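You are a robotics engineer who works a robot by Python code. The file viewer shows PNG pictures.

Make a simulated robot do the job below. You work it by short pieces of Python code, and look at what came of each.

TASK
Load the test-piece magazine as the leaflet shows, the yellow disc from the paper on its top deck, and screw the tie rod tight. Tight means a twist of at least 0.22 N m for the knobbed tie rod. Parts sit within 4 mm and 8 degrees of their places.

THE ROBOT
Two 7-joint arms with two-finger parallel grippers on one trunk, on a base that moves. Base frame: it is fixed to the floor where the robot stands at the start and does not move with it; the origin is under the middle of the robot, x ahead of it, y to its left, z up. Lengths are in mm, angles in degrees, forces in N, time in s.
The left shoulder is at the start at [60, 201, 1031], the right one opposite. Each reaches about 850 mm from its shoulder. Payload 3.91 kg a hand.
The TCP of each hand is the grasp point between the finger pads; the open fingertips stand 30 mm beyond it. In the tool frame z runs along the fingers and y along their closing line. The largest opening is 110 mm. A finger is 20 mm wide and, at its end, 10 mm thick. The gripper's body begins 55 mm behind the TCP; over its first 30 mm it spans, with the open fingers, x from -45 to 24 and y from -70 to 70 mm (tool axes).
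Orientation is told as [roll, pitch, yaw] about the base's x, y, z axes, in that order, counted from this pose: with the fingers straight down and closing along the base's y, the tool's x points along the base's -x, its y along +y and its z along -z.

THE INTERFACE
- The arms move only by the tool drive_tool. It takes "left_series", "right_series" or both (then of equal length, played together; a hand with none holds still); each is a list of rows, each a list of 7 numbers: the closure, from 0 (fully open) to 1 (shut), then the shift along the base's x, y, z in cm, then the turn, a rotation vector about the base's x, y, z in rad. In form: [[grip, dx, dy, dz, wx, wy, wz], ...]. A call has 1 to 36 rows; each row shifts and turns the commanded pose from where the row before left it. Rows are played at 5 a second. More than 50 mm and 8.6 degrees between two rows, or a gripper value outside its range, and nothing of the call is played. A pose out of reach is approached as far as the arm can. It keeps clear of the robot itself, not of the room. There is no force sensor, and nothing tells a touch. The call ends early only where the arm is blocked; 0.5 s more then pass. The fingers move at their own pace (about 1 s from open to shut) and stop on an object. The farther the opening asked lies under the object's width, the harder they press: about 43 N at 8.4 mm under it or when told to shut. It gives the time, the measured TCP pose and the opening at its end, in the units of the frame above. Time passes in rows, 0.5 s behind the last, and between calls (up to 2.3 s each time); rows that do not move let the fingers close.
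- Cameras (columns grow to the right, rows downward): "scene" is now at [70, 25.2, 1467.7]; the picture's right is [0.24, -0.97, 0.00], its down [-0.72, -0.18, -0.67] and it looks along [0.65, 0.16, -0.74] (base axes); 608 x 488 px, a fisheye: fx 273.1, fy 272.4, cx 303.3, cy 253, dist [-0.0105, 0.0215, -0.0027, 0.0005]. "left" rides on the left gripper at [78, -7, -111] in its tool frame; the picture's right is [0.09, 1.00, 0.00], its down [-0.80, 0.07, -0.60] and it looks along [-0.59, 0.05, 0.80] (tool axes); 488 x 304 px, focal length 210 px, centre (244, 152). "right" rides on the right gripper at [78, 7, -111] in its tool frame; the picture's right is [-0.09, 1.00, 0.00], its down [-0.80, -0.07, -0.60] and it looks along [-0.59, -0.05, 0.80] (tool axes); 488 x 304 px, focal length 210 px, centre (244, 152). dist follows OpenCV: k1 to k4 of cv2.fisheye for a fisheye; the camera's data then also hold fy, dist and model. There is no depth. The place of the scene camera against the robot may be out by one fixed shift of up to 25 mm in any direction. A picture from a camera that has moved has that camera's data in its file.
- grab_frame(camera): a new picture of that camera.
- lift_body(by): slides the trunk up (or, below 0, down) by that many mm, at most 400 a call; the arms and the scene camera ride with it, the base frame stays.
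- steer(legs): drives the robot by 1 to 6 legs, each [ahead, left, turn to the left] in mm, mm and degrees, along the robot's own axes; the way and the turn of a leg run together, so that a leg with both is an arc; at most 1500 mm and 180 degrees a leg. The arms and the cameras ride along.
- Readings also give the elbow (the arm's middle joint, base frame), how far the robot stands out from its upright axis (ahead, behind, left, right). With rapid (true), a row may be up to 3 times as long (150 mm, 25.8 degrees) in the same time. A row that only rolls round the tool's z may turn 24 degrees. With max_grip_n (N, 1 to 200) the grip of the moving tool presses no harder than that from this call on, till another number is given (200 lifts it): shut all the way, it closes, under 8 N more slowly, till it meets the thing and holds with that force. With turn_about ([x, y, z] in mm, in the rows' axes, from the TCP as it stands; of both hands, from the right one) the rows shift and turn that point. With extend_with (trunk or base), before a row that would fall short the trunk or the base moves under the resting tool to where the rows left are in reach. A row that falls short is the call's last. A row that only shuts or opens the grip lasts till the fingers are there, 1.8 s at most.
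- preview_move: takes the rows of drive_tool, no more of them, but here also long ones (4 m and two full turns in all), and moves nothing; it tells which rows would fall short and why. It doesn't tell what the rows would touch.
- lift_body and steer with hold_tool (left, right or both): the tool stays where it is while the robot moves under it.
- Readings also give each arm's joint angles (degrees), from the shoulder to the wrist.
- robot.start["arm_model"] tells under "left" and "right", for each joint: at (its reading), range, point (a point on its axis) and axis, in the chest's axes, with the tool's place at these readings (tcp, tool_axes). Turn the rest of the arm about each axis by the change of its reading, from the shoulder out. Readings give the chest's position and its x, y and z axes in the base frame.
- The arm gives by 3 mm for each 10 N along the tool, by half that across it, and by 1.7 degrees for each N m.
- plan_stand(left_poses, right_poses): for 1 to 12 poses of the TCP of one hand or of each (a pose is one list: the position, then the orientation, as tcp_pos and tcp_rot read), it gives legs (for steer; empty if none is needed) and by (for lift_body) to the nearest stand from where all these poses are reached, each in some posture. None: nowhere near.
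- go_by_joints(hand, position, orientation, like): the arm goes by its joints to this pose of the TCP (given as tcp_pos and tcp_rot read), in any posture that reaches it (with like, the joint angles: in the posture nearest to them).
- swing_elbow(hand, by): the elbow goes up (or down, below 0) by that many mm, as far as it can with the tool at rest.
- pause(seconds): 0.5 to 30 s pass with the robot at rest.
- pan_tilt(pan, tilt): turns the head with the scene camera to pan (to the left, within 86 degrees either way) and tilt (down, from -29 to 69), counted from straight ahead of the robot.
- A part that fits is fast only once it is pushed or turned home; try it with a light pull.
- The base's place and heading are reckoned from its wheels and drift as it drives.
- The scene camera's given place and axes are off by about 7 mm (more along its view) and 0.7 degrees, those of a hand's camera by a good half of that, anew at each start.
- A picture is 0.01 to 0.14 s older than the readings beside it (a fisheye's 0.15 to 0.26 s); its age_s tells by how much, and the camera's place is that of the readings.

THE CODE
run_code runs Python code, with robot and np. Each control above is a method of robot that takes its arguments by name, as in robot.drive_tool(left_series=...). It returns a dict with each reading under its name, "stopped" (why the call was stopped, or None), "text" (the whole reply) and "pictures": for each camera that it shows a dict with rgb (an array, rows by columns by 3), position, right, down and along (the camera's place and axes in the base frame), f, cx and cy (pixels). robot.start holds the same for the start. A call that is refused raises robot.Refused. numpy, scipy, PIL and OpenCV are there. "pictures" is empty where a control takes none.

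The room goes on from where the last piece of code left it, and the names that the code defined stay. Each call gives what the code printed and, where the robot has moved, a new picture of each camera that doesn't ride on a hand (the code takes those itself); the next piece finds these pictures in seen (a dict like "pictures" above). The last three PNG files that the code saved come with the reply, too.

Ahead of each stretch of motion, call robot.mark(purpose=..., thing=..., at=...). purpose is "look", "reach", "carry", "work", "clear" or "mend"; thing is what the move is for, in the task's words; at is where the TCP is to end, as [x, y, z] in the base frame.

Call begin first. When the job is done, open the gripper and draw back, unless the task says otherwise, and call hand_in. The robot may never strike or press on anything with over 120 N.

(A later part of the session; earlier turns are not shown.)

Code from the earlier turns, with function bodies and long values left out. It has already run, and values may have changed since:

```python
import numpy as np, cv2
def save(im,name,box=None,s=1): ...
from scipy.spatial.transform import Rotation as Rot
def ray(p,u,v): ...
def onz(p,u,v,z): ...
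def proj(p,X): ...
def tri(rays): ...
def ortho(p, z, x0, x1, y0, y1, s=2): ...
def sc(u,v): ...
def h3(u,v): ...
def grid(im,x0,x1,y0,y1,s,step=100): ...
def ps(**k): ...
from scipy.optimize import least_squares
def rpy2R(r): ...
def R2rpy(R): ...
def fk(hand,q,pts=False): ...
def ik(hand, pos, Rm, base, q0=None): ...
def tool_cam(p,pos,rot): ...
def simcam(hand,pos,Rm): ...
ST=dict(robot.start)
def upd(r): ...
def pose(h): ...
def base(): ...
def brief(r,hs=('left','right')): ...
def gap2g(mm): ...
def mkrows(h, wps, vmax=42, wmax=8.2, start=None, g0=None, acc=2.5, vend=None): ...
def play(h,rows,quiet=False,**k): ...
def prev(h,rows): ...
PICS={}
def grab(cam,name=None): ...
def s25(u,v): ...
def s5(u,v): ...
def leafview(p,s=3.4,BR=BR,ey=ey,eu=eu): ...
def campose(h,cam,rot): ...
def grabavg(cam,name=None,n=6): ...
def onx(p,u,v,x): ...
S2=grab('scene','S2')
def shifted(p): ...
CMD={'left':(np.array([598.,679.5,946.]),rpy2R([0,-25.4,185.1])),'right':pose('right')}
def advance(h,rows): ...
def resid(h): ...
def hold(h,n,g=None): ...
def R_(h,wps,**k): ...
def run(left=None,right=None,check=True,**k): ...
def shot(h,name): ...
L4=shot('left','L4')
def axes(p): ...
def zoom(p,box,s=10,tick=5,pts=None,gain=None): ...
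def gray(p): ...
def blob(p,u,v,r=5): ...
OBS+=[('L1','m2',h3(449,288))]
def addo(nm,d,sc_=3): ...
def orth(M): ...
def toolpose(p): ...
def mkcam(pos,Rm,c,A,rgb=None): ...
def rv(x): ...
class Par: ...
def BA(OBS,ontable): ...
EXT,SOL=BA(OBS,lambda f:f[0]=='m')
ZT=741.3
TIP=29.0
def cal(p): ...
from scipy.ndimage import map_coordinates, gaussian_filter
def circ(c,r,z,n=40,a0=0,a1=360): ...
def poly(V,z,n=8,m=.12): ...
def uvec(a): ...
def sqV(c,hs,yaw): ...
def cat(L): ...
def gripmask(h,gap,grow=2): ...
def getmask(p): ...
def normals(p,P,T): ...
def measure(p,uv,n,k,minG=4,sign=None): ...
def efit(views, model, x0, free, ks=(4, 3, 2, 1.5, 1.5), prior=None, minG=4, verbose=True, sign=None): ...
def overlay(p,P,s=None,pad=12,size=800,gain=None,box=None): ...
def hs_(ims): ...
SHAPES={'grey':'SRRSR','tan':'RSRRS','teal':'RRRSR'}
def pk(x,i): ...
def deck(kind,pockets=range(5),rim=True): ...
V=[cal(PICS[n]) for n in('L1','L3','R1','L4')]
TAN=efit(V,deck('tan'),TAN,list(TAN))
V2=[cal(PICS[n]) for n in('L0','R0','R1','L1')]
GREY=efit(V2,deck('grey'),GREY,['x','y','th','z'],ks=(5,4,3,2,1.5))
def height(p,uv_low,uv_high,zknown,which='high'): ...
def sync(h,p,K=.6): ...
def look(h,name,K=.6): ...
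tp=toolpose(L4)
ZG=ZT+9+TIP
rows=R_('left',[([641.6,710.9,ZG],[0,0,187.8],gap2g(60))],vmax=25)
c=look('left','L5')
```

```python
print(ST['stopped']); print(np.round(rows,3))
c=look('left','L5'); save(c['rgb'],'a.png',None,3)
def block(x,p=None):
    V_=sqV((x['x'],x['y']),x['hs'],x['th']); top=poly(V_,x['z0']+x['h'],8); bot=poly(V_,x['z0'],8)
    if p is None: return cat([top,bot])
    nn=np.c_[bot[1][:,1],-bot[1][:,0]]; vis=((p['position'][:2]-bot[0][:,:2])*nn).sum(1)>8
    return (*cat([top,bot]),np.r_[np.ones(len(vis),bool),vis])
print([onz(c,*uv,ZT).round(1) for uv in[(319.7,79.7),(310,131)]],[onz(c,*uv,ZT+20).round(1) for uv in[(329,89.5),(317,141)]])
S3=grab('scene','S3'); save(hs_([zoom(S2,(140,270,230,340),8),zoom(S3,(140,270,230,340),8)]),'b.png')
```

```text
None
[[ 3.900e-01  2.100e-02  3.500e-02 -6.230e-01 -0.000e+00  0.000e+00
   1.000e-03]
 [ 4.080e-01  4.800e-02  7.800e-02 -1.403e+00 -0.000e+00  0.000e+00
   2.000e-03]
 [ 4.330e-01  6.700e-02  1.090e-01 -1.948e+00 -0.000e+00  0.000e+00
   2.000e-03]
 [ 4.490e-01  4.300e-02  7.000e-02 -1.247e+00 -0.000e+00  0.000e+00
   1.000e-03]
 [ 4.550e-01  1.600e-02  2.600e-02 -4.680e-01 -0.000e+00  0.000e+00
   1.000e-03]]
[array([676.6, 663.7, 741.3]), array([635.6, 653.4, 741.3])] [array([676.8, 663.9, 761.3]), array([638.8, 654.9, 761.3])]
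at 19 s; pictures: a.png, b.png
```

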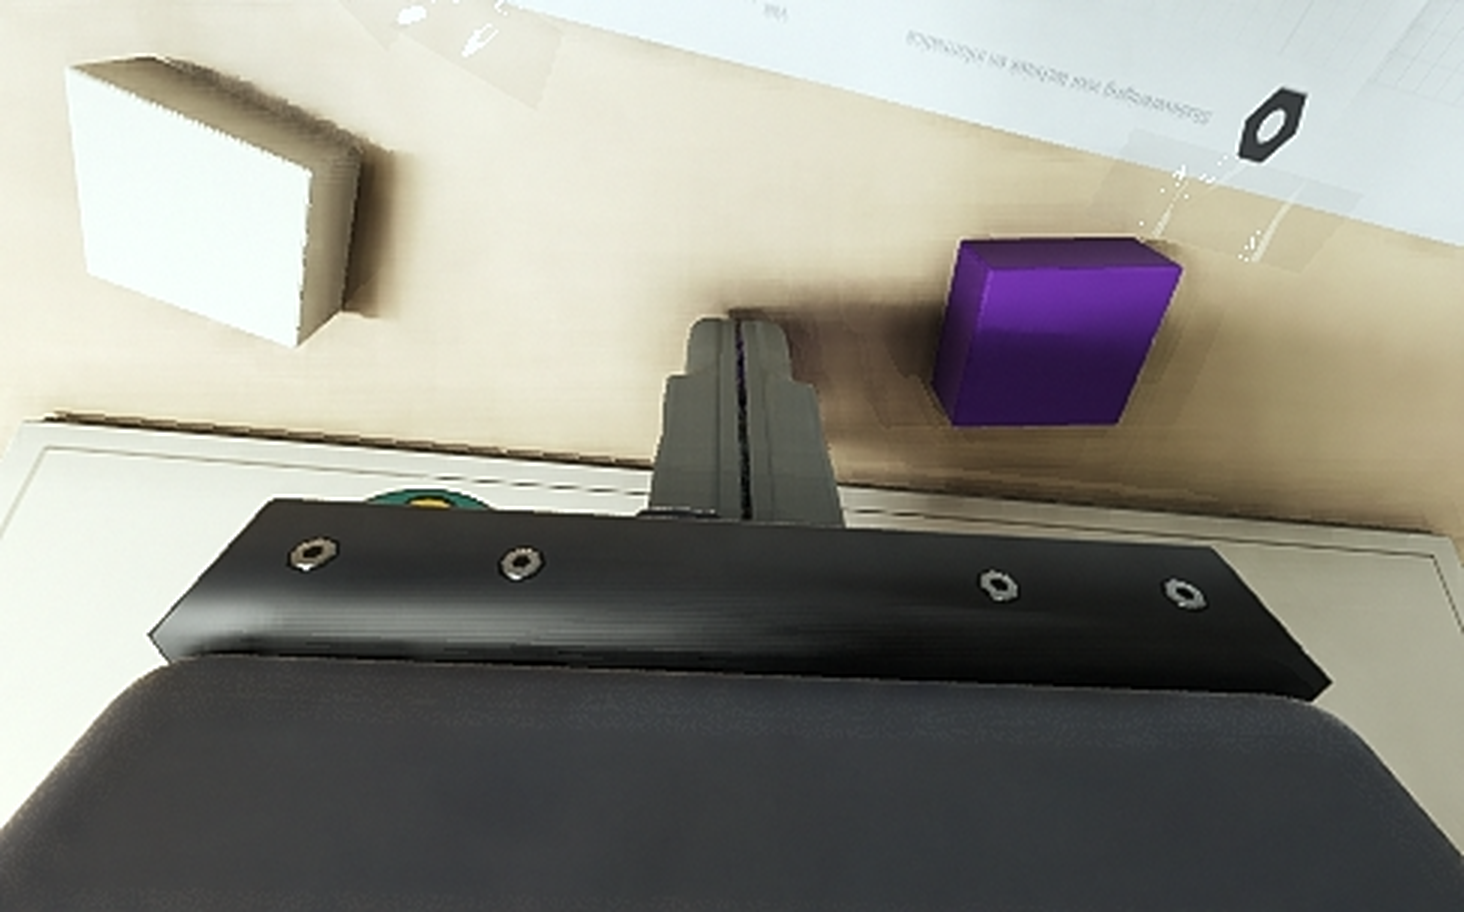

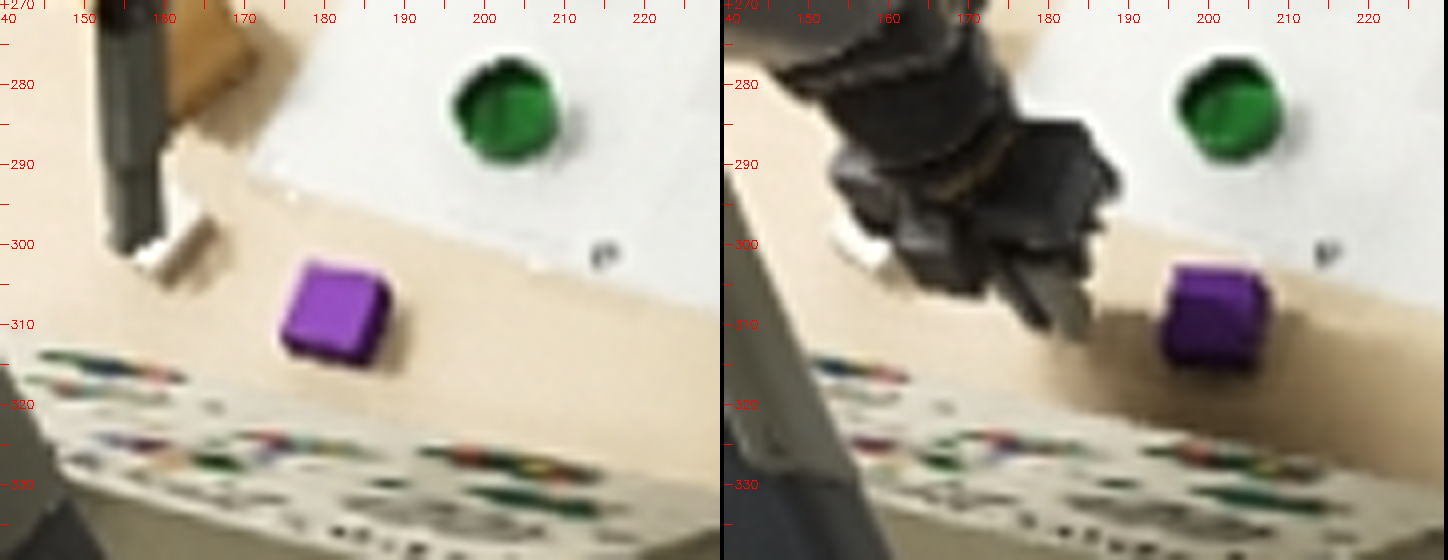

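```python
OBS.append(('L5','m3',blob(PICS['L5'],*h3(1272,125),15)))
addo('L5',dict(wA=(297,347),wB=(87,273),wC=(66,68),wD=(311,171),wDb=(364,151),wCb=(152,57),wAb=(343,311)))
import io,contextlib
E2,SOL2=BA(OBS,lambda f:f[0]=='m')
c=cal(PICS['L5'])
PB=efit([c],block,dict(x=662,y=639,th=14,hs=20,h=20,z0=ZT),['x','y','th'])
PB2=efit([c],block,PB,['x','y','th','h','z0'])
save(overlay(c,block(PB)[0]),'a.png')
print(proj(c,CMD['left'][0]+np.array([[9.4,-1.2,29],[9.4,1.2,29]])@CMD['left'][1].T))
```

```text
L1 m1 [-0.1 -0.1]; L1 m3 [0.3 0.3]; L4 m3 [0.1 0.1]; R0 m1 [0.  0.4]; R0 m2 [-0.1 -0.3]; R1 m1 [ 0.1 -0.1]; R1 m2 [-0.   0.2]; L1 m2 [ 0.1 -0. ]; L1 g12_12 [ 0.3 -0.3]; L1 g23_12 [-0.4  0.2]; L1 g34_12 [0.7 0.2]; L1 g23_23 [-0.8  0. ]; L2 g12_12 [ 0.  -0.2]; L2 g23_12 [-0.3  0.2]; L2 g34_12 [ 0.4 -0.1]; L2 gR_12 [-0.1  0. ]; L2 gL_12 [0. 0.]; L3 g12_12 [0.2 0.2]; L3 g23_12 [ 0.  -0.2]; L3 g23_23 [-0.3  0. ]; L3 gL_23 [ 0. -0.]; L3 gR_23 [-0. -0.]; L3 gR_12 [0.1 0. ]; L3 gL_12 [-0. -0.]; L4 gL_23 [-0.  0.]; L4 gR_23 [0. 0.]; L1 pA [-0.2  0.1]; L1 pB [0. 0.]; L1 pC [-0.1 -0.1]; L1 pD [-0.3 -0. ]; L1 wA [0.3 0.4]; L1 wB [ 0.3 -0.1]; L1 wC [-0.1 -0.4]; L1 wD [-0.2  0.2]; L4 pA [-0.1  0. ]; L4 pB [0. 0.]; L4 pC [ 0.1 -0.1]; L4 pD [-0.1  0.3]; L4 wA [ 0.1 -0.1]; L4 wB [-0.1 -0.3]; L4 wC [0.1 0.2]; L4 wD [-0.1  0.4]; L4 wDb [ 0.1 -0.8]; L4 wCb [-0. -0.]; L4 wAb [0.1 0.6]; L4 pCb [-0.2  0. ]; L4 pDb [-0.  -0.4]; L5 m3 [-0. -0.]; L5 wA [0.1 0.2]; L5 wB [0.1 0.2]; L5 wC [-0.2 -0.1]; L5 wD [0.4 0.6]; L5 wDb [-0.5 -0.4]; L5 wCb [ 0.1 -0.1]; L5 wAb [-0.3 -0.5]; 
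 left 110.1 [[-0.3, -0.4], [0.1, -0.0], [0.4, -0.1], [0.2, -0.2]]
 left 67.7 [[0.2, 0.2], [0.2, 0.3], [-0.1, 0.3], [-0.1, 0.1]]
 screws [[-0.2, 0.1], [0.1, 0.0], [0.2, -0.1], [-0.3, -0.1]]

 right 110.0 [[0.3, 0.2], [0.1, -0.3], [-0.1, -0.2], [0.1, 0.1]]
 screws [[-0.1, -0.0], [0.1, 0.2], [0.0, 0.0], [-0.1, -0.1]]
left [-5.35 -0.78  0.18 -0.55  0.04  0.47] +- [0.65 0.28 1.13 0.07 0.13 0.1 ]
right [-0.78  4.7   0.05 -0.11 -0.35 -0.09] +- [0.69 0.39 1.13 0.1  0.16 0.11]
L1 [ 0.16 -0.01  0.19  0.01 -0.03 -0.06] +- [0.57 0.51 0.57 0.09 0.09 0.09]
L2 [ 0.02 -0.13 -0.17  0.   -0.    0.02] +- [0.48 0.45 0.5  0.09 0.1  0.09]
L3 [ 0.05  0.21  0.07  0.01 -0.    0.02] +- [0.42 0.42 0.5  0.09 0.1  0.09]
L4 [-0.69 -0.66 -0.07 -0.05  0.   -0.01] +- [0.43 0.44 0.45 0.1  0.1  0.07]
L5 [ 0.21  0.6  -0.03  0.05 -0.03 -0.01] +- [0.43 0.44 0.45 0.1  0.1  0.08]
R0 [ 0.05 -0.05 -0.02 -0.03 -0.01 -0.  ] +- [0.59 0.59 0.59 0.09 0.1  0.1 ]
R1 [ 0.1   0.03  0.03  0.01 -0.02 -0.03] +- [0.58 0.58 0.59 0.09 0.09 0.1 ]
('st', 0) [ 1.35 -1.19  0.01] +- [1.94 2.17 0.18]
('st', 1) [-0.  0. -0.] +- [0.01 0.01 0.  ]
zt [741.45] +- [1.64]
fin [ 9.37 29.17  1.23] +- [0.12 1.28 0.31]
scr [ 23.48 -65.28  25.37  46.28] +- [0.93 1.42 0.5  0.89]
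ph [20.59] +- [0.34]
g12_12 [521.75 572.68 904.  ] +- [0.68 0.6  1.23]
g23_12 [511.88 673.28 905.76] +- [0.69 0.46 1.2 ]
g23_23 [555.   677.91 827.91] +- [0.82 0.61 1.53]
g34_12 [500.87 772.37 905.48] +- [0.77 0.73 1.37]
gL_12 [531.48 471.92 902.31] +- [1.6  2.17 1.86]
gL_23 [579.16 481.6  830.34] +- [2.36 3.49 2.76]
gR_12 [490.67 871.93 906.08] +- [2.17 1.98 1.94]
gR_23 [534.7  877.24 828.05] +- [3.96 3.45 3.62]
m1 [715.59 211.29 741.4 ] +- [1.31 1.06 1.66]
m2 [716.08 409.84 741.51] +- [1.31 1.11 1.67]
m3 [713.73 609.8  741.41] +- [0.61 0.78 1.65]
pA [625.02 687.97 762.04] +- [0.71 0.56 1.6 ]
pB [619.21 727.98 762.03] +- [0.73 0.54 1.6 ]
pC [658.1  733.17 762.07] +- [0.6  0.51 1.6 ]
pD [663.58 692.95 762.  ] +- [0.6  0.51 1.6 ]
wA [627.5  807.89 762.04] +- [0.68 0.65 1.59]
wB [636.32 846.73 762.1 ] +- [0.71 0.85 1.59]
wC [675.63 836.9  762.  ] +- [0.61 0.81 1.58]
wD [666.83 798.54 762.05] +- [0.6  0.64 1.59]
x=662.0(0.1) y=639.9(0.1) th=12.9(0.4) | n [39] med 0.20
x=663.0(0.3) y=641.3(0.5) th=13.2(0.5) h=19.7(0.5) z0=744.9(1.1) | n [39] med 0.21
[[244.13166516 106.4062599 ]
 [247.46247431 106.63942744]]
at 19 s; pictures: a.png
```

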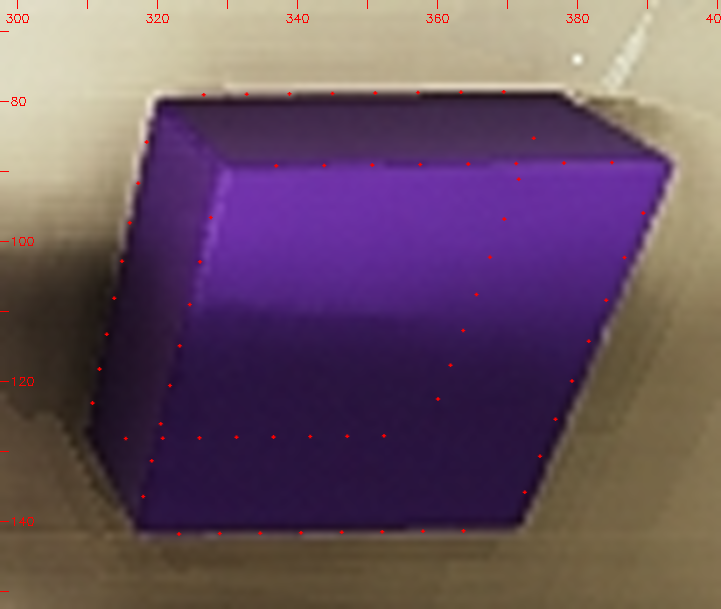

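```python
EXT=E2; TIP=29.1; ZT=741.4; ZG=ZT+8.5+TIP
robot.mark(purpose='mend',thing='purple square',at=[662,640,ZG])
p0=CMD['left'][0]
rows=R_('left',[(p0+[2,-6,26],[0,0,188.5],gap2g(30)),([662,640,ZG+32],[0,0,193],gap2g(66))],vmax=28)
run(left=rows)
c=look('left','L6')
PB=efit([c],block,PB,['x','y','th']); save(overlay(c,block(PB)[0],pad=50,size=1000),'a.png')
```

```text
t 21.2 rows 6 stopped None base [229.7, 164.0, 0.2] chest [230.6, 168.8, 1129.2]
  left [663.3, 639.3, 810.0] [-0.2, 0.0, -167.3] gap 68.8 q [26.9, 51.8, -17.0, 86.7, -5.8, 30.5, 161.2] res [ 1.3 -0.7 -1. ] [ 0.19  0.04 -0.3 ]
x=662.0(0.1) y=640.1(0.1) th=13.6(0.5) | n [37] med 0.19
at 21 s; pictures: scene, a.png
```

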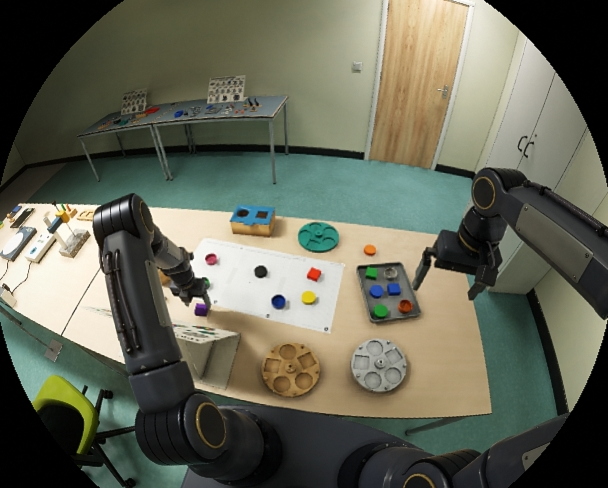

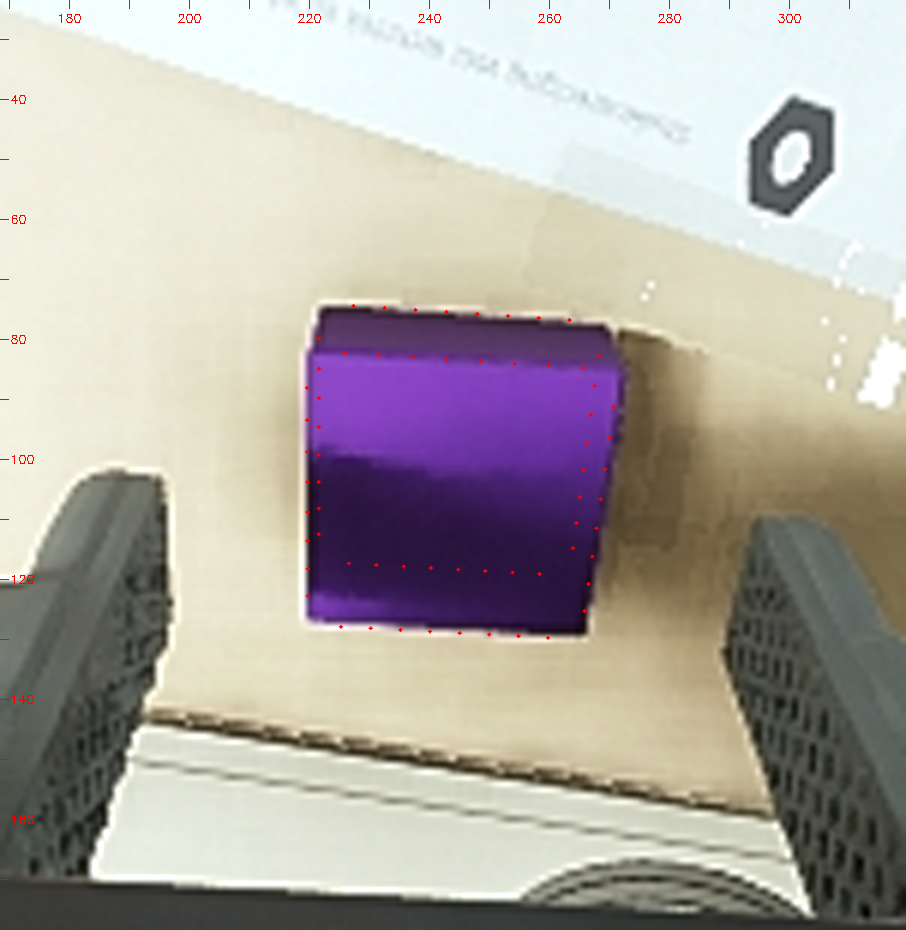

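```python
robot.mark(purpose='reach',thing='purple square',at=[662,640,ZG])
run(left=R_('left',[([PB['x'],PB['y'],ZG],[0,0,193.4])],vmax=20))
c=look('left','L7'); PBn=efit([c],block,PB,['x','y','th']); im=overlay(c,block(PBn)[0],pad=40,size=750)
if np.hypot(PBn['x']-PB['x'],PBn['y']-PB['y'])<3:
    run(left=hold('left',1,1.0),max_grip_n=20)
    c=look('left','L8'); PBn=efit([c],block,PBn,['x','y','th']); im=hs_([im,overlay(c,block(PBn)[0],pad=40,size=750)])
save(im,'a.png')
```

```text
t 22.4 rows 4 stopped None base [229.7, 164.0, 0.2] chest [229.9, 170.0, 1129.5]
  left [662.2, 641.0, 778.5] [-0.1, -0.2, -166.7] gap 65.6 q [25.7, 57.3, -20.9, 84.1, 2.3, 28.3, 155.7] res [ 0.2  0.9 -0.5] [ 0.05  0.22 -0.1 ]
x=662.0(0.1) y=640.7(0.1) th=13.4(0.5) | n [34] med 0.29
t 24.6 rows 1 stopped None base [229.7, 164.0, 0.2] chest [229.9, 170.0, 1129.5]
  left [662.4, 640.5, 779.7] [0.0, -0.2, -166.7] gap 40.3 q [25.8, 57.2, -20.8, 84.2, 2.4, 28.4, 155.6] res [ 0.2 -0.5  0.6] [-0.11  0.06 -0.09]
x=662.6(0.1) y=640.2(0.3) th=13.6(0.5) | n [24] med 0.19
at 25 s; pictures: scene, a.png
```

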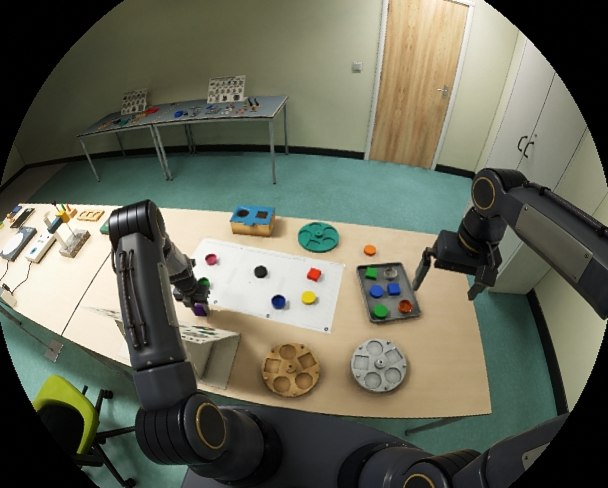

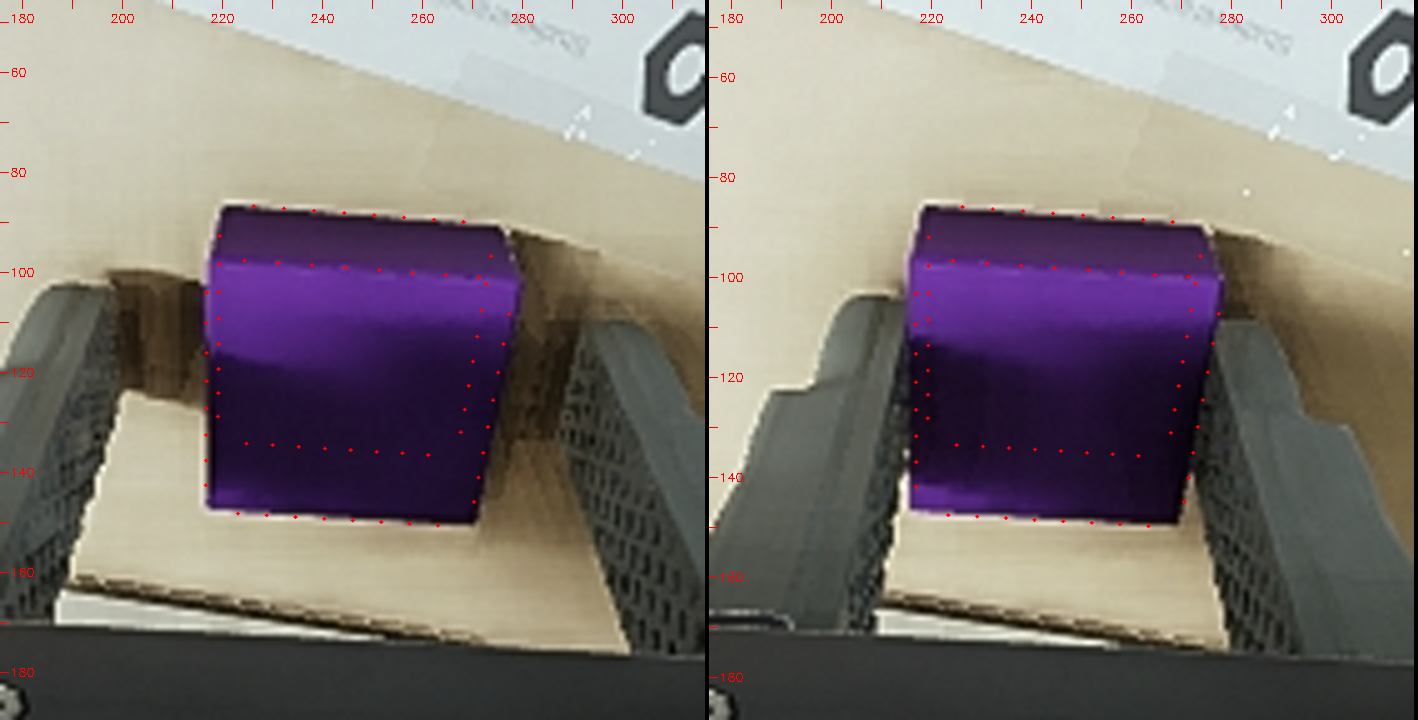

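```python
HELD={}
def sethold(h,kind,x):
    pos,Rm=CMD[h]; o=Rm.T@(np.array([x['x'],x['y'],x['z0']])-pos)
    HELD[h]=dict(x,kind=kind,off=o,dth=x.get('th',0)-yawof(Rm)); print('in hand',o.round(1),round((HELD[h]['dth']+45)%90-45,1))
def yawof(Rm): return float(np.degrees(np.arctan2(-Rm[1,0],-Rm[0,0])))
def heldpred(h):
    pos,Rm=CMD[h]; H=HELD[h]; w=pos+Rm@H['off']; return dict(H,x=w[0],y=w[1],z0=w[2],th=yawof(Rm)+H['dth'])
def tcp_for(h,xyz,yaw): return np.array(xyz,float)-rpy2R([0,0,yaw])@HELD[h]['off']
sethold('left','sq',PBn)
MAG=dict(GREY)
tgt=tcp_for('left',[*pk(MAG,3),MAG['z']+22],93.6)
robot.mark(purpose='carry',thing='purple square',at=(tgt-[0,0,28]).round().tolist())
p0=CMD['left'][0]
rows=R_('left',[(p0+[3,-6,35],[0,0,191]),([680,540,865],[0,0,172]),([635,170,868],[0,0,108]),(tgt,[0,0,93.6])])
run(left=rows)
c=look('left','L9'); save(c['rgb'],'a.png',None,3)
```

```text
in hand [ 0.3  0.4 38.1] 0.3
t 29.1 rows 17 stopped None base [229.7, 164.0, 0.2] chest [231.2, 167.6, 1128.8]
  left [617.1, 86.3, 826.5] [0.2, 0.4, 94.0] gap 40.3 q [-40.8, 70.9, -7.2, 94.0, -18.1, 28.7, 148.4] res [-0.6  0.8  0.5] [-0.41  0.17  0.4 ]
at 29 s; pictures: scene, a.png
```

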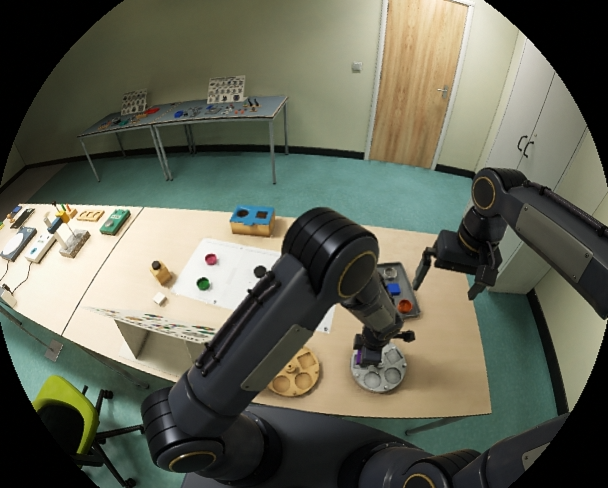

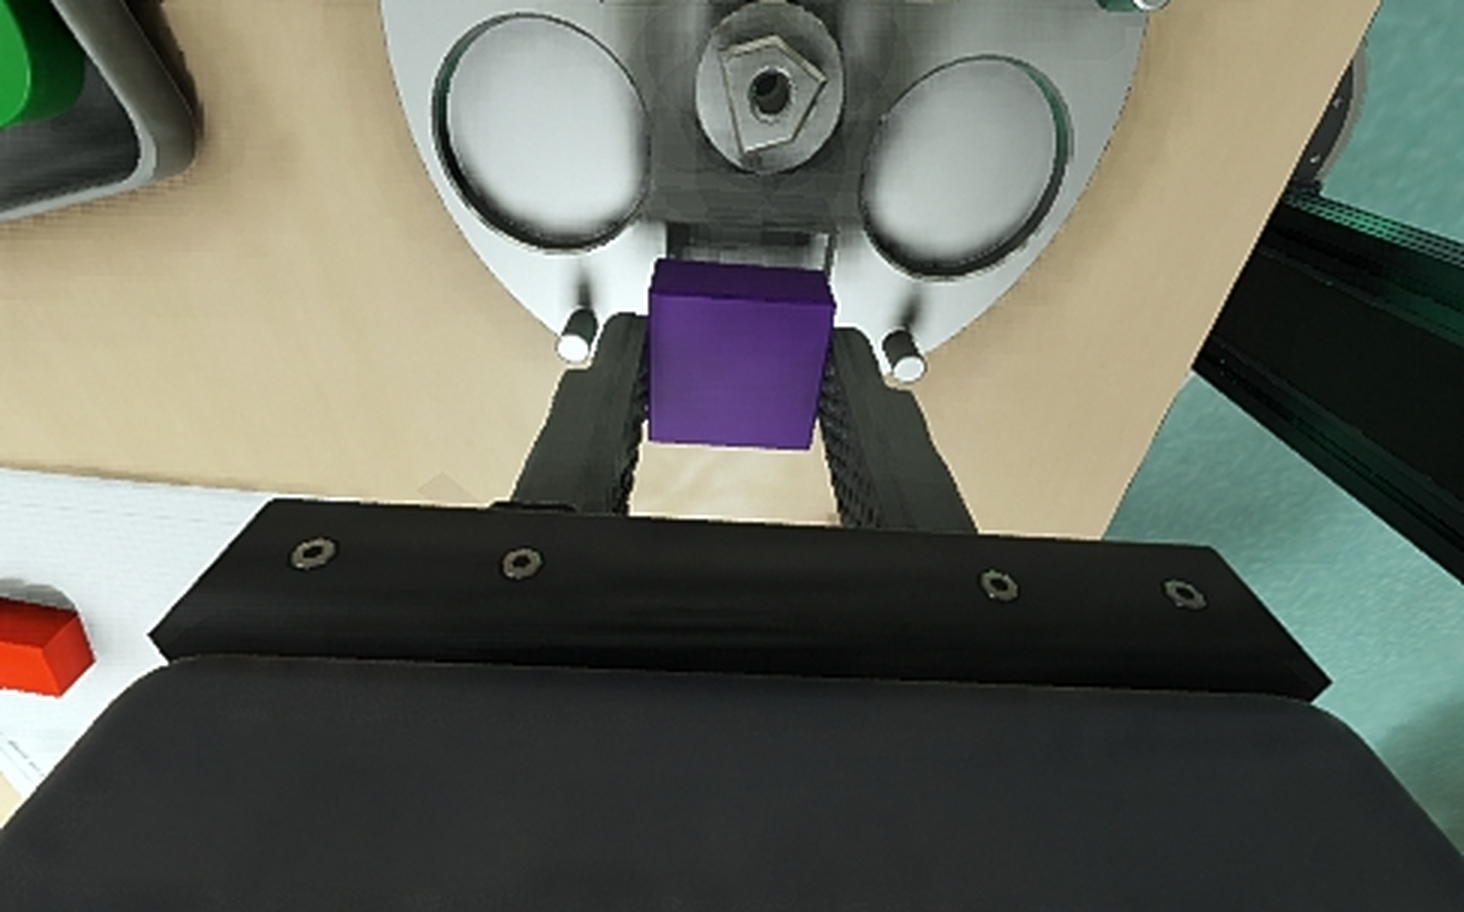

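```python
def addmask(c,P,grow=2):
    m=np.zeros((304,488),np.uint8); cv2.fillConvexPoly(m,cv2.convexHull(proj(c,P).round().astype(np.int32)),255)
    d=dict(c); d['mask']=getmask(c)|cv2.dilate(m,np.ones((2*grow+1,)*2,np.uint8)); return d
def cyl(x,p=None):
    top=circ((x['x'],x['y']),x['r'],x['z0']+x['h'],48); bot=circ((x['x'],x['y']),x['r'],x['z0'],48)
    if p is None: return cat([top,bot])
    nn=np.c_[bot[1][:,1],-bot[1][:,0]]; vis=((p['position'][:2]-bot[0][:,:2])*nn).sum(1)>12
    return (*cat([top,bot]),np.r_[np.ones(len(vis),bool),vis])
pb=efit([c],block,heldpred('left'),['x','y','th'],ks=(2,1.5,1.5)); print(heldpred('left'))
cm=addmask(c,block(pb)[0])
D1=efit([cm],deck('grey'),MAG,['x','y','th'],ks=(4,3,2,1.5))
D2=efit([cm],deck('grey'),D1,['x','y','th','R','rp','rr','hs'],ks=(2,1.5,1.5))
D3=efit([cm]+[cal(PICS[n]) for n in('R1','L0','L1')],deck('grey'),D2,['x','y','th','z','R','rp','rr','hs'],ks=(2,1.5,1.5))
save(overlay(c,np.vstack([deck('grey')(D2)[0],block(pb)[0]]),box=(115,0,395,160),s=6),'a.png')
print('pocket',pk(D2,3),D2['th']-216+360)
print('column',[onz(c,*h3(*uv),z).round() for uv in[(1195,368),(1464,583),(1290,185),(1464,245)] for z in (700,500)])
```

```text
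x=617.4(0.4) y=85.8(0.1) th=274.0(0.8) | n [18] med 0.29
{'x': np.float64(617.4440474771811), 'y': np.float64(85.61117402731182), 'th': np.float64(274.0887230670097), 'hs': 20, 'h': 20, 'z0': np.float64(788.4202385396054), 'kind': 'sq', 'off': array([ 0.33459288,  0.35043753, 38.07837987]), 'dth': np.float64(180.2697286443807)}
x=618.8(0.1) y=30.6(0.1) th=-50.5(0.1) | n [92] med 0.46
x=618.7(0.1) y=30.2(0.1) th=-50.6(0.1) R=86.8(0.1) rp=55.9(0.1) rr=26.4(0.1) hs=22.5(0.2) | n [91] med 0.21
x=619.0(0.1) y=29.8(0.1) th=-50.2(0.1) z=767.5(0.2) R=86.2(0.1) rp=55.1(0.1) rr=26.3(0.1) hs=23.0(0.1) | n [99, 181, 95, 17] med 0.34
pocket [615.31070999  85.99171172] 93.43383994964489
column [array([413., 114., 700.]), array([230., 197., 500.]), array([184., 218., 700.]), array([-192.,  389.,  500.]), array([421.,  40., 700.]), array([246.,  61., 500.]), array([341.,  50., 700.]), array([ 98.,  80., 500.])]
at 29 s; pictures: a.png
```

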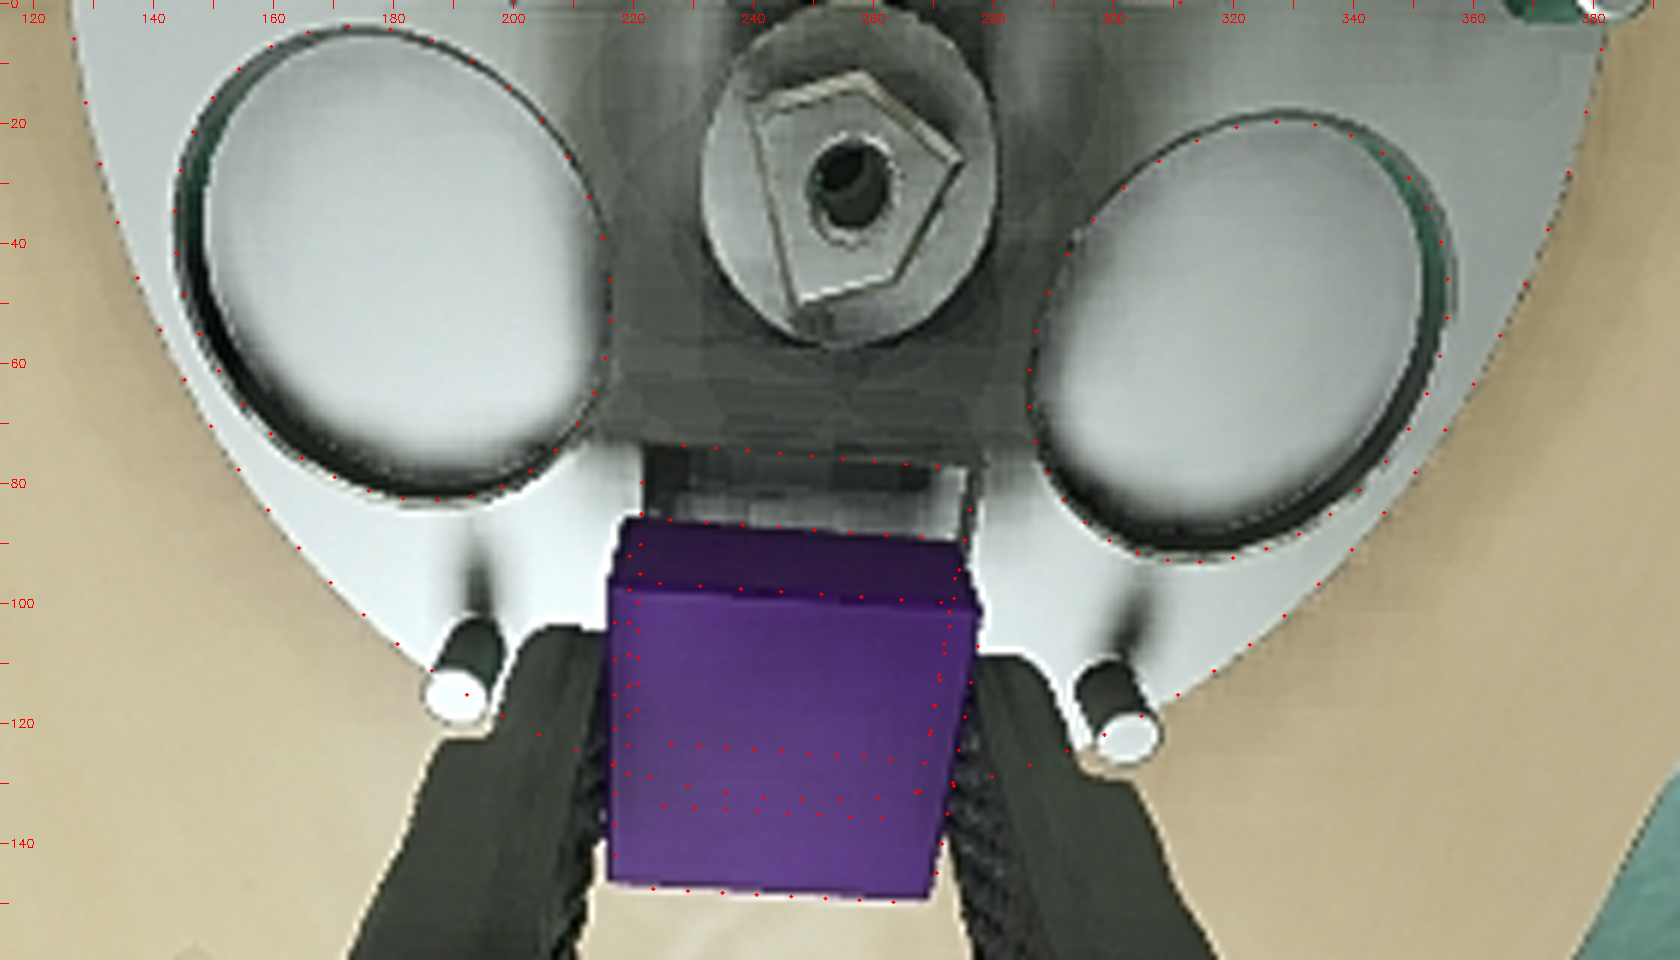

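```python
MAG=dict(D3,z=767.4,R=86.1,rp=55.1,rr=26.2,hs=22.4)
MAG=efit([cm],deck('grey'),MAG,['x','y','th'],ks=(2,1.5,1.5))
print('depth',[MAG['z']-height(c,lo,hi,MAG['z']) for lo,hi in [((186,78.2),(185.3,82.8)),((313,87),(314,92)),((148.7,38),(144.2,40))]])
def wrap(a,m=360): return (a+m/2)%m-m/2
def lower(h,piece,P,th=None,dz=-5,zdeck=None):
    pos,Rm=CMD[h]; dy=0 if th is None else wrap(th-piece['th'],90); yaw=yawof(Rm)+dy
    off=Rm.T@(np.array([piece['x'],piece['y'],piece['z0']])-pos); Rn=rpy2R([0,0,yaw])
    end=np.array([P[0],P[1],zdeck+dz])-Rn@off; mid=np.array([P[0],P[1],zdeck+9])-Rn@off
    print('correct',(end-pos).round(1),round(dy,1))
    return R_(h,[(mid,Rn),(end,Rn)],vmax=9,acc=1.5,vend=2.5),end
rows,end=lower('left',pb,pk(MAG,3),MAG['th']-216,-5,MAG['z'])
run(left=rows)
c=look('left','L10')
pb=efit([c],block,heldpred('left'),['x','y','th'],ks=(2,1.5,1.5)); cm=addmask(c,block(pb)[0]); print(heldpred('left'))
D1=efit([cm],deck('grey'),MAG,['x','y','th'],ks=(2,1.5,1.5)); print(pk(D1,3))
save(hs_([zoom(c,(180,60,320,160),8)]),'a.png')
```

```text
x=618.7(0.1) y=30.1(0.1) th=-50.6(0.1) | n [98] med 0.22
depth [np.float64(8.876358577031851), np.float64(8.5287662487018), np.float64(9.211482995408119)]
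correct [ -2.   -0.9 -26. ] -0.6
t 30.4 rows 5 stopped None base [229.7, 164.0, 0.2] chest [229.9, 167.4, 1128.0]
  left [615.7, 85.2, 799.1] [-0.1, 0.1, 93.3] gap 40.3 q [-40.2, 74.7, -7.1, 92.7, -20.4, 26.4, 150.0] res [-0.1 -0.1 -1.4] [-0.09 -0.11  0.11]
x=615.7(0.4) y=84.6(0.2) th=273.1(0.9) | n [17] med 0.37
{'x': np.float64(615.7331778746093), 'y': np.float64(84.85274477625714), 'th': np.float64(273.503382849334), 'hs': 20, 'h': 20, 'z0': np.float64(762.1133358346867), 'kind': 'sq', 'off': array([ 0.33459288,  0.35043753, 38.07837987]), 'dth': np.float64(180.2697286443807)}
x=619.3(0.1) y=29.6(0.1) th=-50.2(0.1) | n [82] med 0.45
[615.65655454  84.62420526]
at 30 s; pictures: scene, a.png
```

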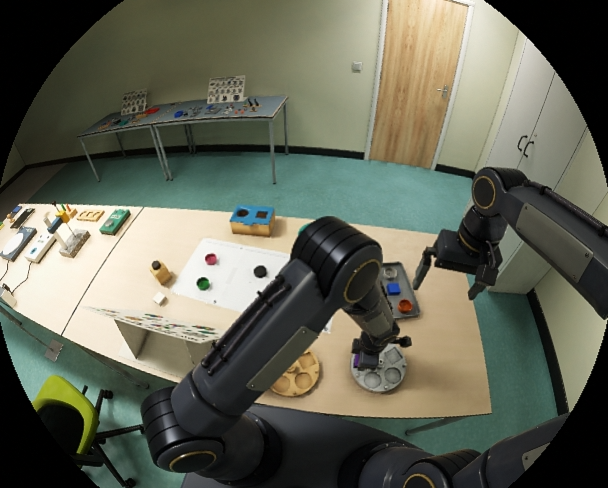

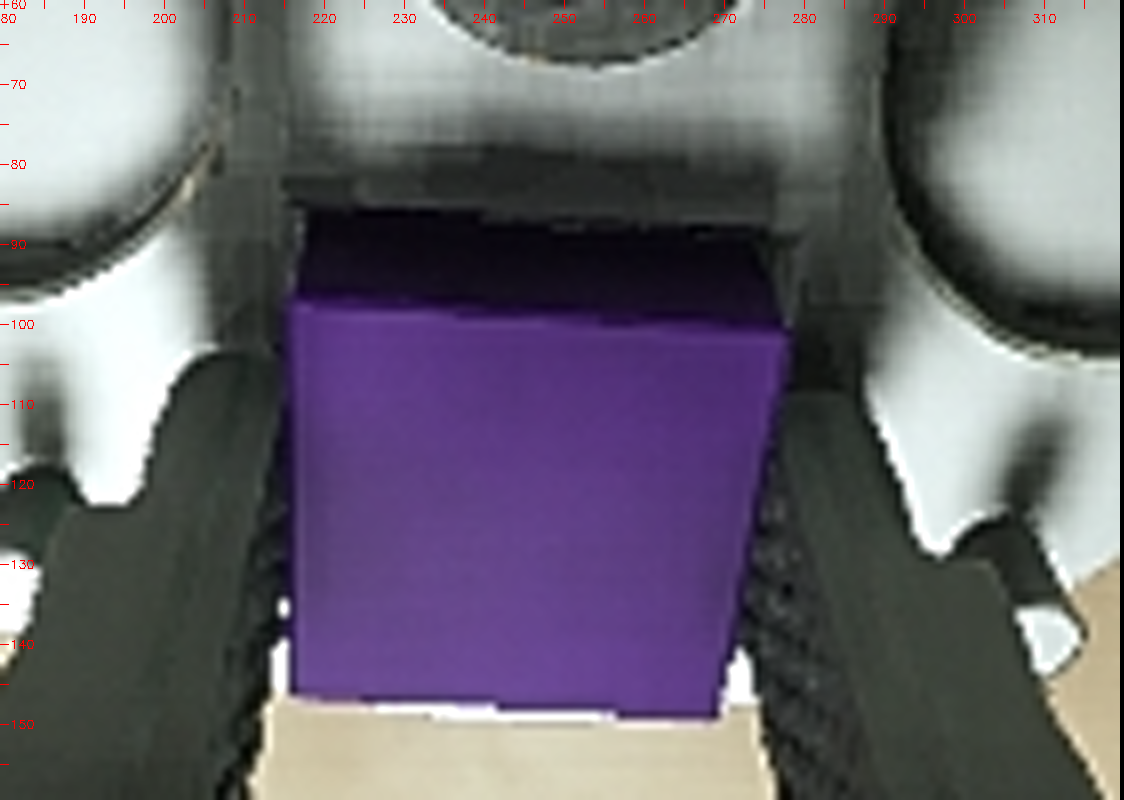

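```python
cL1,cR1,cR0=[cal(PICS[n]) for n in('L1','R1','R0')]
IT={}
ims=[]
def fititem(nm,kind,xy,views,z0=ZT,th=0,free=None):
    m=block if kind=='sq' else cyl
    x=dict(x=xy[0],y=xy[1],z0=z0,h=20,th=th,hs=20,r=24); print(nm,end=': ')
    x=efit(views,m,x,['x','y']+(['th'] if kind=='sq' else []),ks=(4,3,2,1.5),verbose=False)
    x=efit(views,m,x,['x','y']+(['th'] if kind=='sq' else ['r'])+(free or []),ks=(2,1.5,1.5)); x['kind']=kind; IT[nm]=x
    for v in views: ims.append(cv2.resize(overlay(v,m(x)[0],pad=5,size=200),(200,200)))
fititem('blue cup','cup',(772,390),[cR1,cR0],free=['h'])
fititem('black disc','disc',(880,492),[cR1,cL1],free=['h'])
fititem('yellow disc','disc',(817,296),[cR1,cL1],free=['h'])
fititem('green cup','cup',(768,686),[cL1])
fititem('pink cup','cup',(884,712),[cL1])
fititem('green disc','disc',(817,43),[cR1,cL1],z0=ZT+2,free=['z0'])
fititem('blue disc','disc',(897,64),[cR1,cL1],z0=ZT+2,free=['z0'])
fititem('orange cup','cup',(854,-44),[cR1],z0=ZT+2)
fititem('clear cup','cup',(990,18),[cR1,cL1],z0=ZT+2)
fititem('green square','sq',(974,92),[cR1,cL1],z0=ZT+2,th=-3,free=['z0'])
fititem('blue square','sq',(918,1),[cR1,cL1],z0=ZT+2,th=12,free=['z0'])
ims+=[np.zeros((200,200,3),np.uint8)]*(-len(ims)%7)
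save(np.vstack([np.hstack(ims[i:i+7]) for i in range(0,len(ims),7)]),'a.png')
```

```text
blue cup: x=770.6(0.4) y=388.7(0.4) r=22.5(0.3) h=21.8(0.8) | n [48, 32] med 0.19
black disc: x=881.4(0.3) y=494.1(0.2) r=23.6(0.2) h=14.8(0.4) | n [60, 56] med 0.15
yellow disc: x=814.9(0.3) y=294.8(0.3) r=23.6(0.2) h=14.7(0.6) | n [52, 17] med 0.10
green cup: x=766.2(0.4) y=682.4(0.4) r=23.8(0.3) | n [46] med 0.14
pink cup: x=884.3(0.3) y=707.8(0.3) r=23.1(0.2) | n [65] med 0.10
green disc: x=814.9(0.3) y=44.2(0.4) r=24.4(0.2) z0=741.7(0.5) | n [39, 52] med 0.26
blue disc: x=895.7(0.4) y=63.8(0.3) r=23.8(0.2) z0=741.0(0.5) | n [46, 57] med 0.24
orange cup: x=851.2(0.3) y=-44.7(0.5) r=23.2(0.3) | n [41] med 0.10
clear cup: x=987.4(0.4) y=14.3(0.4) r=23.3(0.3) | n [48, 56] med 0.34
green square: x=971.5(0.7) y=90.7(0.5) th=-2.8(1.6) z0=744.9(0.7) | n [36, 23] med 0.21
blue square: x=918.4(0.5) y=1.0(0.5) th=13.8(1.4) z0=744.7(0.5) | n [28, 44] med 0.15
at 30 s; pictures: a.png
```

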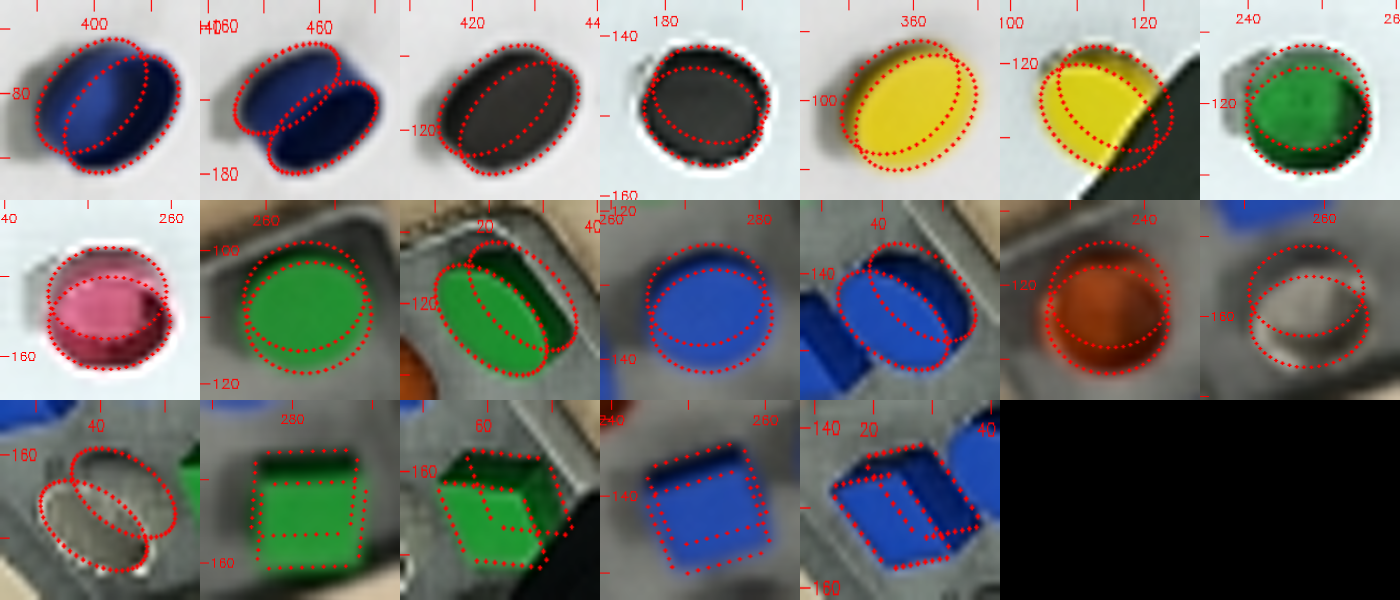

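```python
def setgrip(rows,g,i0=0,gprev=None):
    for i,r in enumerate(rows):
        if i>=i0: r[0]=g
        elif gprev is not None: r[0]=gprev
    return rows
def model_of(x): return block if x['kind']=='sq' else cyl
def zgrasp(x): return x['z0']+(7.0 if x['kind']=='disc' else 8.8)+TIP
def fitpiece(c,x,ks=(6,4,3,2,1.5),extra=(),**k):
    return efit([c],model_of(x),x,['x','y']+(['th'] if x['kind']=='sq' else [])+list(extra),ks=ks,**k)
def release(h,thing,extra=7.5,at=None):
    robot.mark(purpose='clear',thing=thing,at=(CMD[h][0]+[0,0,45]).round().tolist())
    g=gap2g(ST[h+'_finger_gap']+extra); run(**{h:hold(h,1,g)}); HELD.pop(h,None)
for k in('black disc','yellow disc','green disc','blue disc'): IT[k].update(h=15.5,r=23.8)
for k in('green disc','blue disc','orange cup','clear cup','green square','blue square'): IT[k]['z0']=ZT+3.5
for k in('blue cup','green cup','pink cup','orange cup','clear cup'): IT[k].update(h=20.5,r=23.3)
release('left','purple square')
c=look('left','L11'); im=zoom(c,(180,60,320,160),5)
x=IT['blue cup']; hov=np.array([x['x'],x['y'],zgrasp(x)+36]); p0=CMD['left'][0]
robot.mark(purpose='reach',thing='blue cup',at=[x['x'],x['y'],zgrasp(x)])
rows=R_('left',[(p0+[0,0,28],[0,0,93]),(p0+[25,45,56],[0,0,84]),(hov+[-20,-40,25],[0,0,46]),(hov,[0,0,38])])
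run(left=setgrip(rows,gap2g(72),3))
c=look('left','L12'); x=IT['blue cup']=fitpiece(c,x); fitpiece(c,x,(2,1.5),('r','h'))
save(hs_([im,overlay(c,cyl(x)[0],pad=40,size=800)]),'a.png')
```

```text
t 31.2 rows 1 stopped None base [229.7, 164.0, 0.2] chest [230.1, 167.4, 1127.9]
  left [615.0, 85.7, 798.0] [0.0, 0.1, 93.3] gap 48.4 q [-40.2, 74.8, -7.2, 92.7, -20.4, 26.3, 150.0] res [-1.   0.5 -2.2] [-0.05  0.03  0.07]
t 34.6 rows 12 stopped None base [229.7, 164.0, 0.2] chest [231.9, 167.9, 1129.9]
  left [769.6, 388.1, 813.6] [-0.2, 0.2, 37.8] gap 72.1 q [10.4, 62.7, 6.0, 81.5, -40.5, 40.5, 62.4] res [-1.  -0.6 -1.7] [-0.28  0.03 -0.2 ]
x=769.4(0.1) y=390.9(0.2) | n [37] med 0.29
x=771.0(0.2) y=390.9(0.2) r=24.6(0.1) h=19.0(0.7) | n [59] med 0.14
at 35 s; pictures: scene, a.png
```

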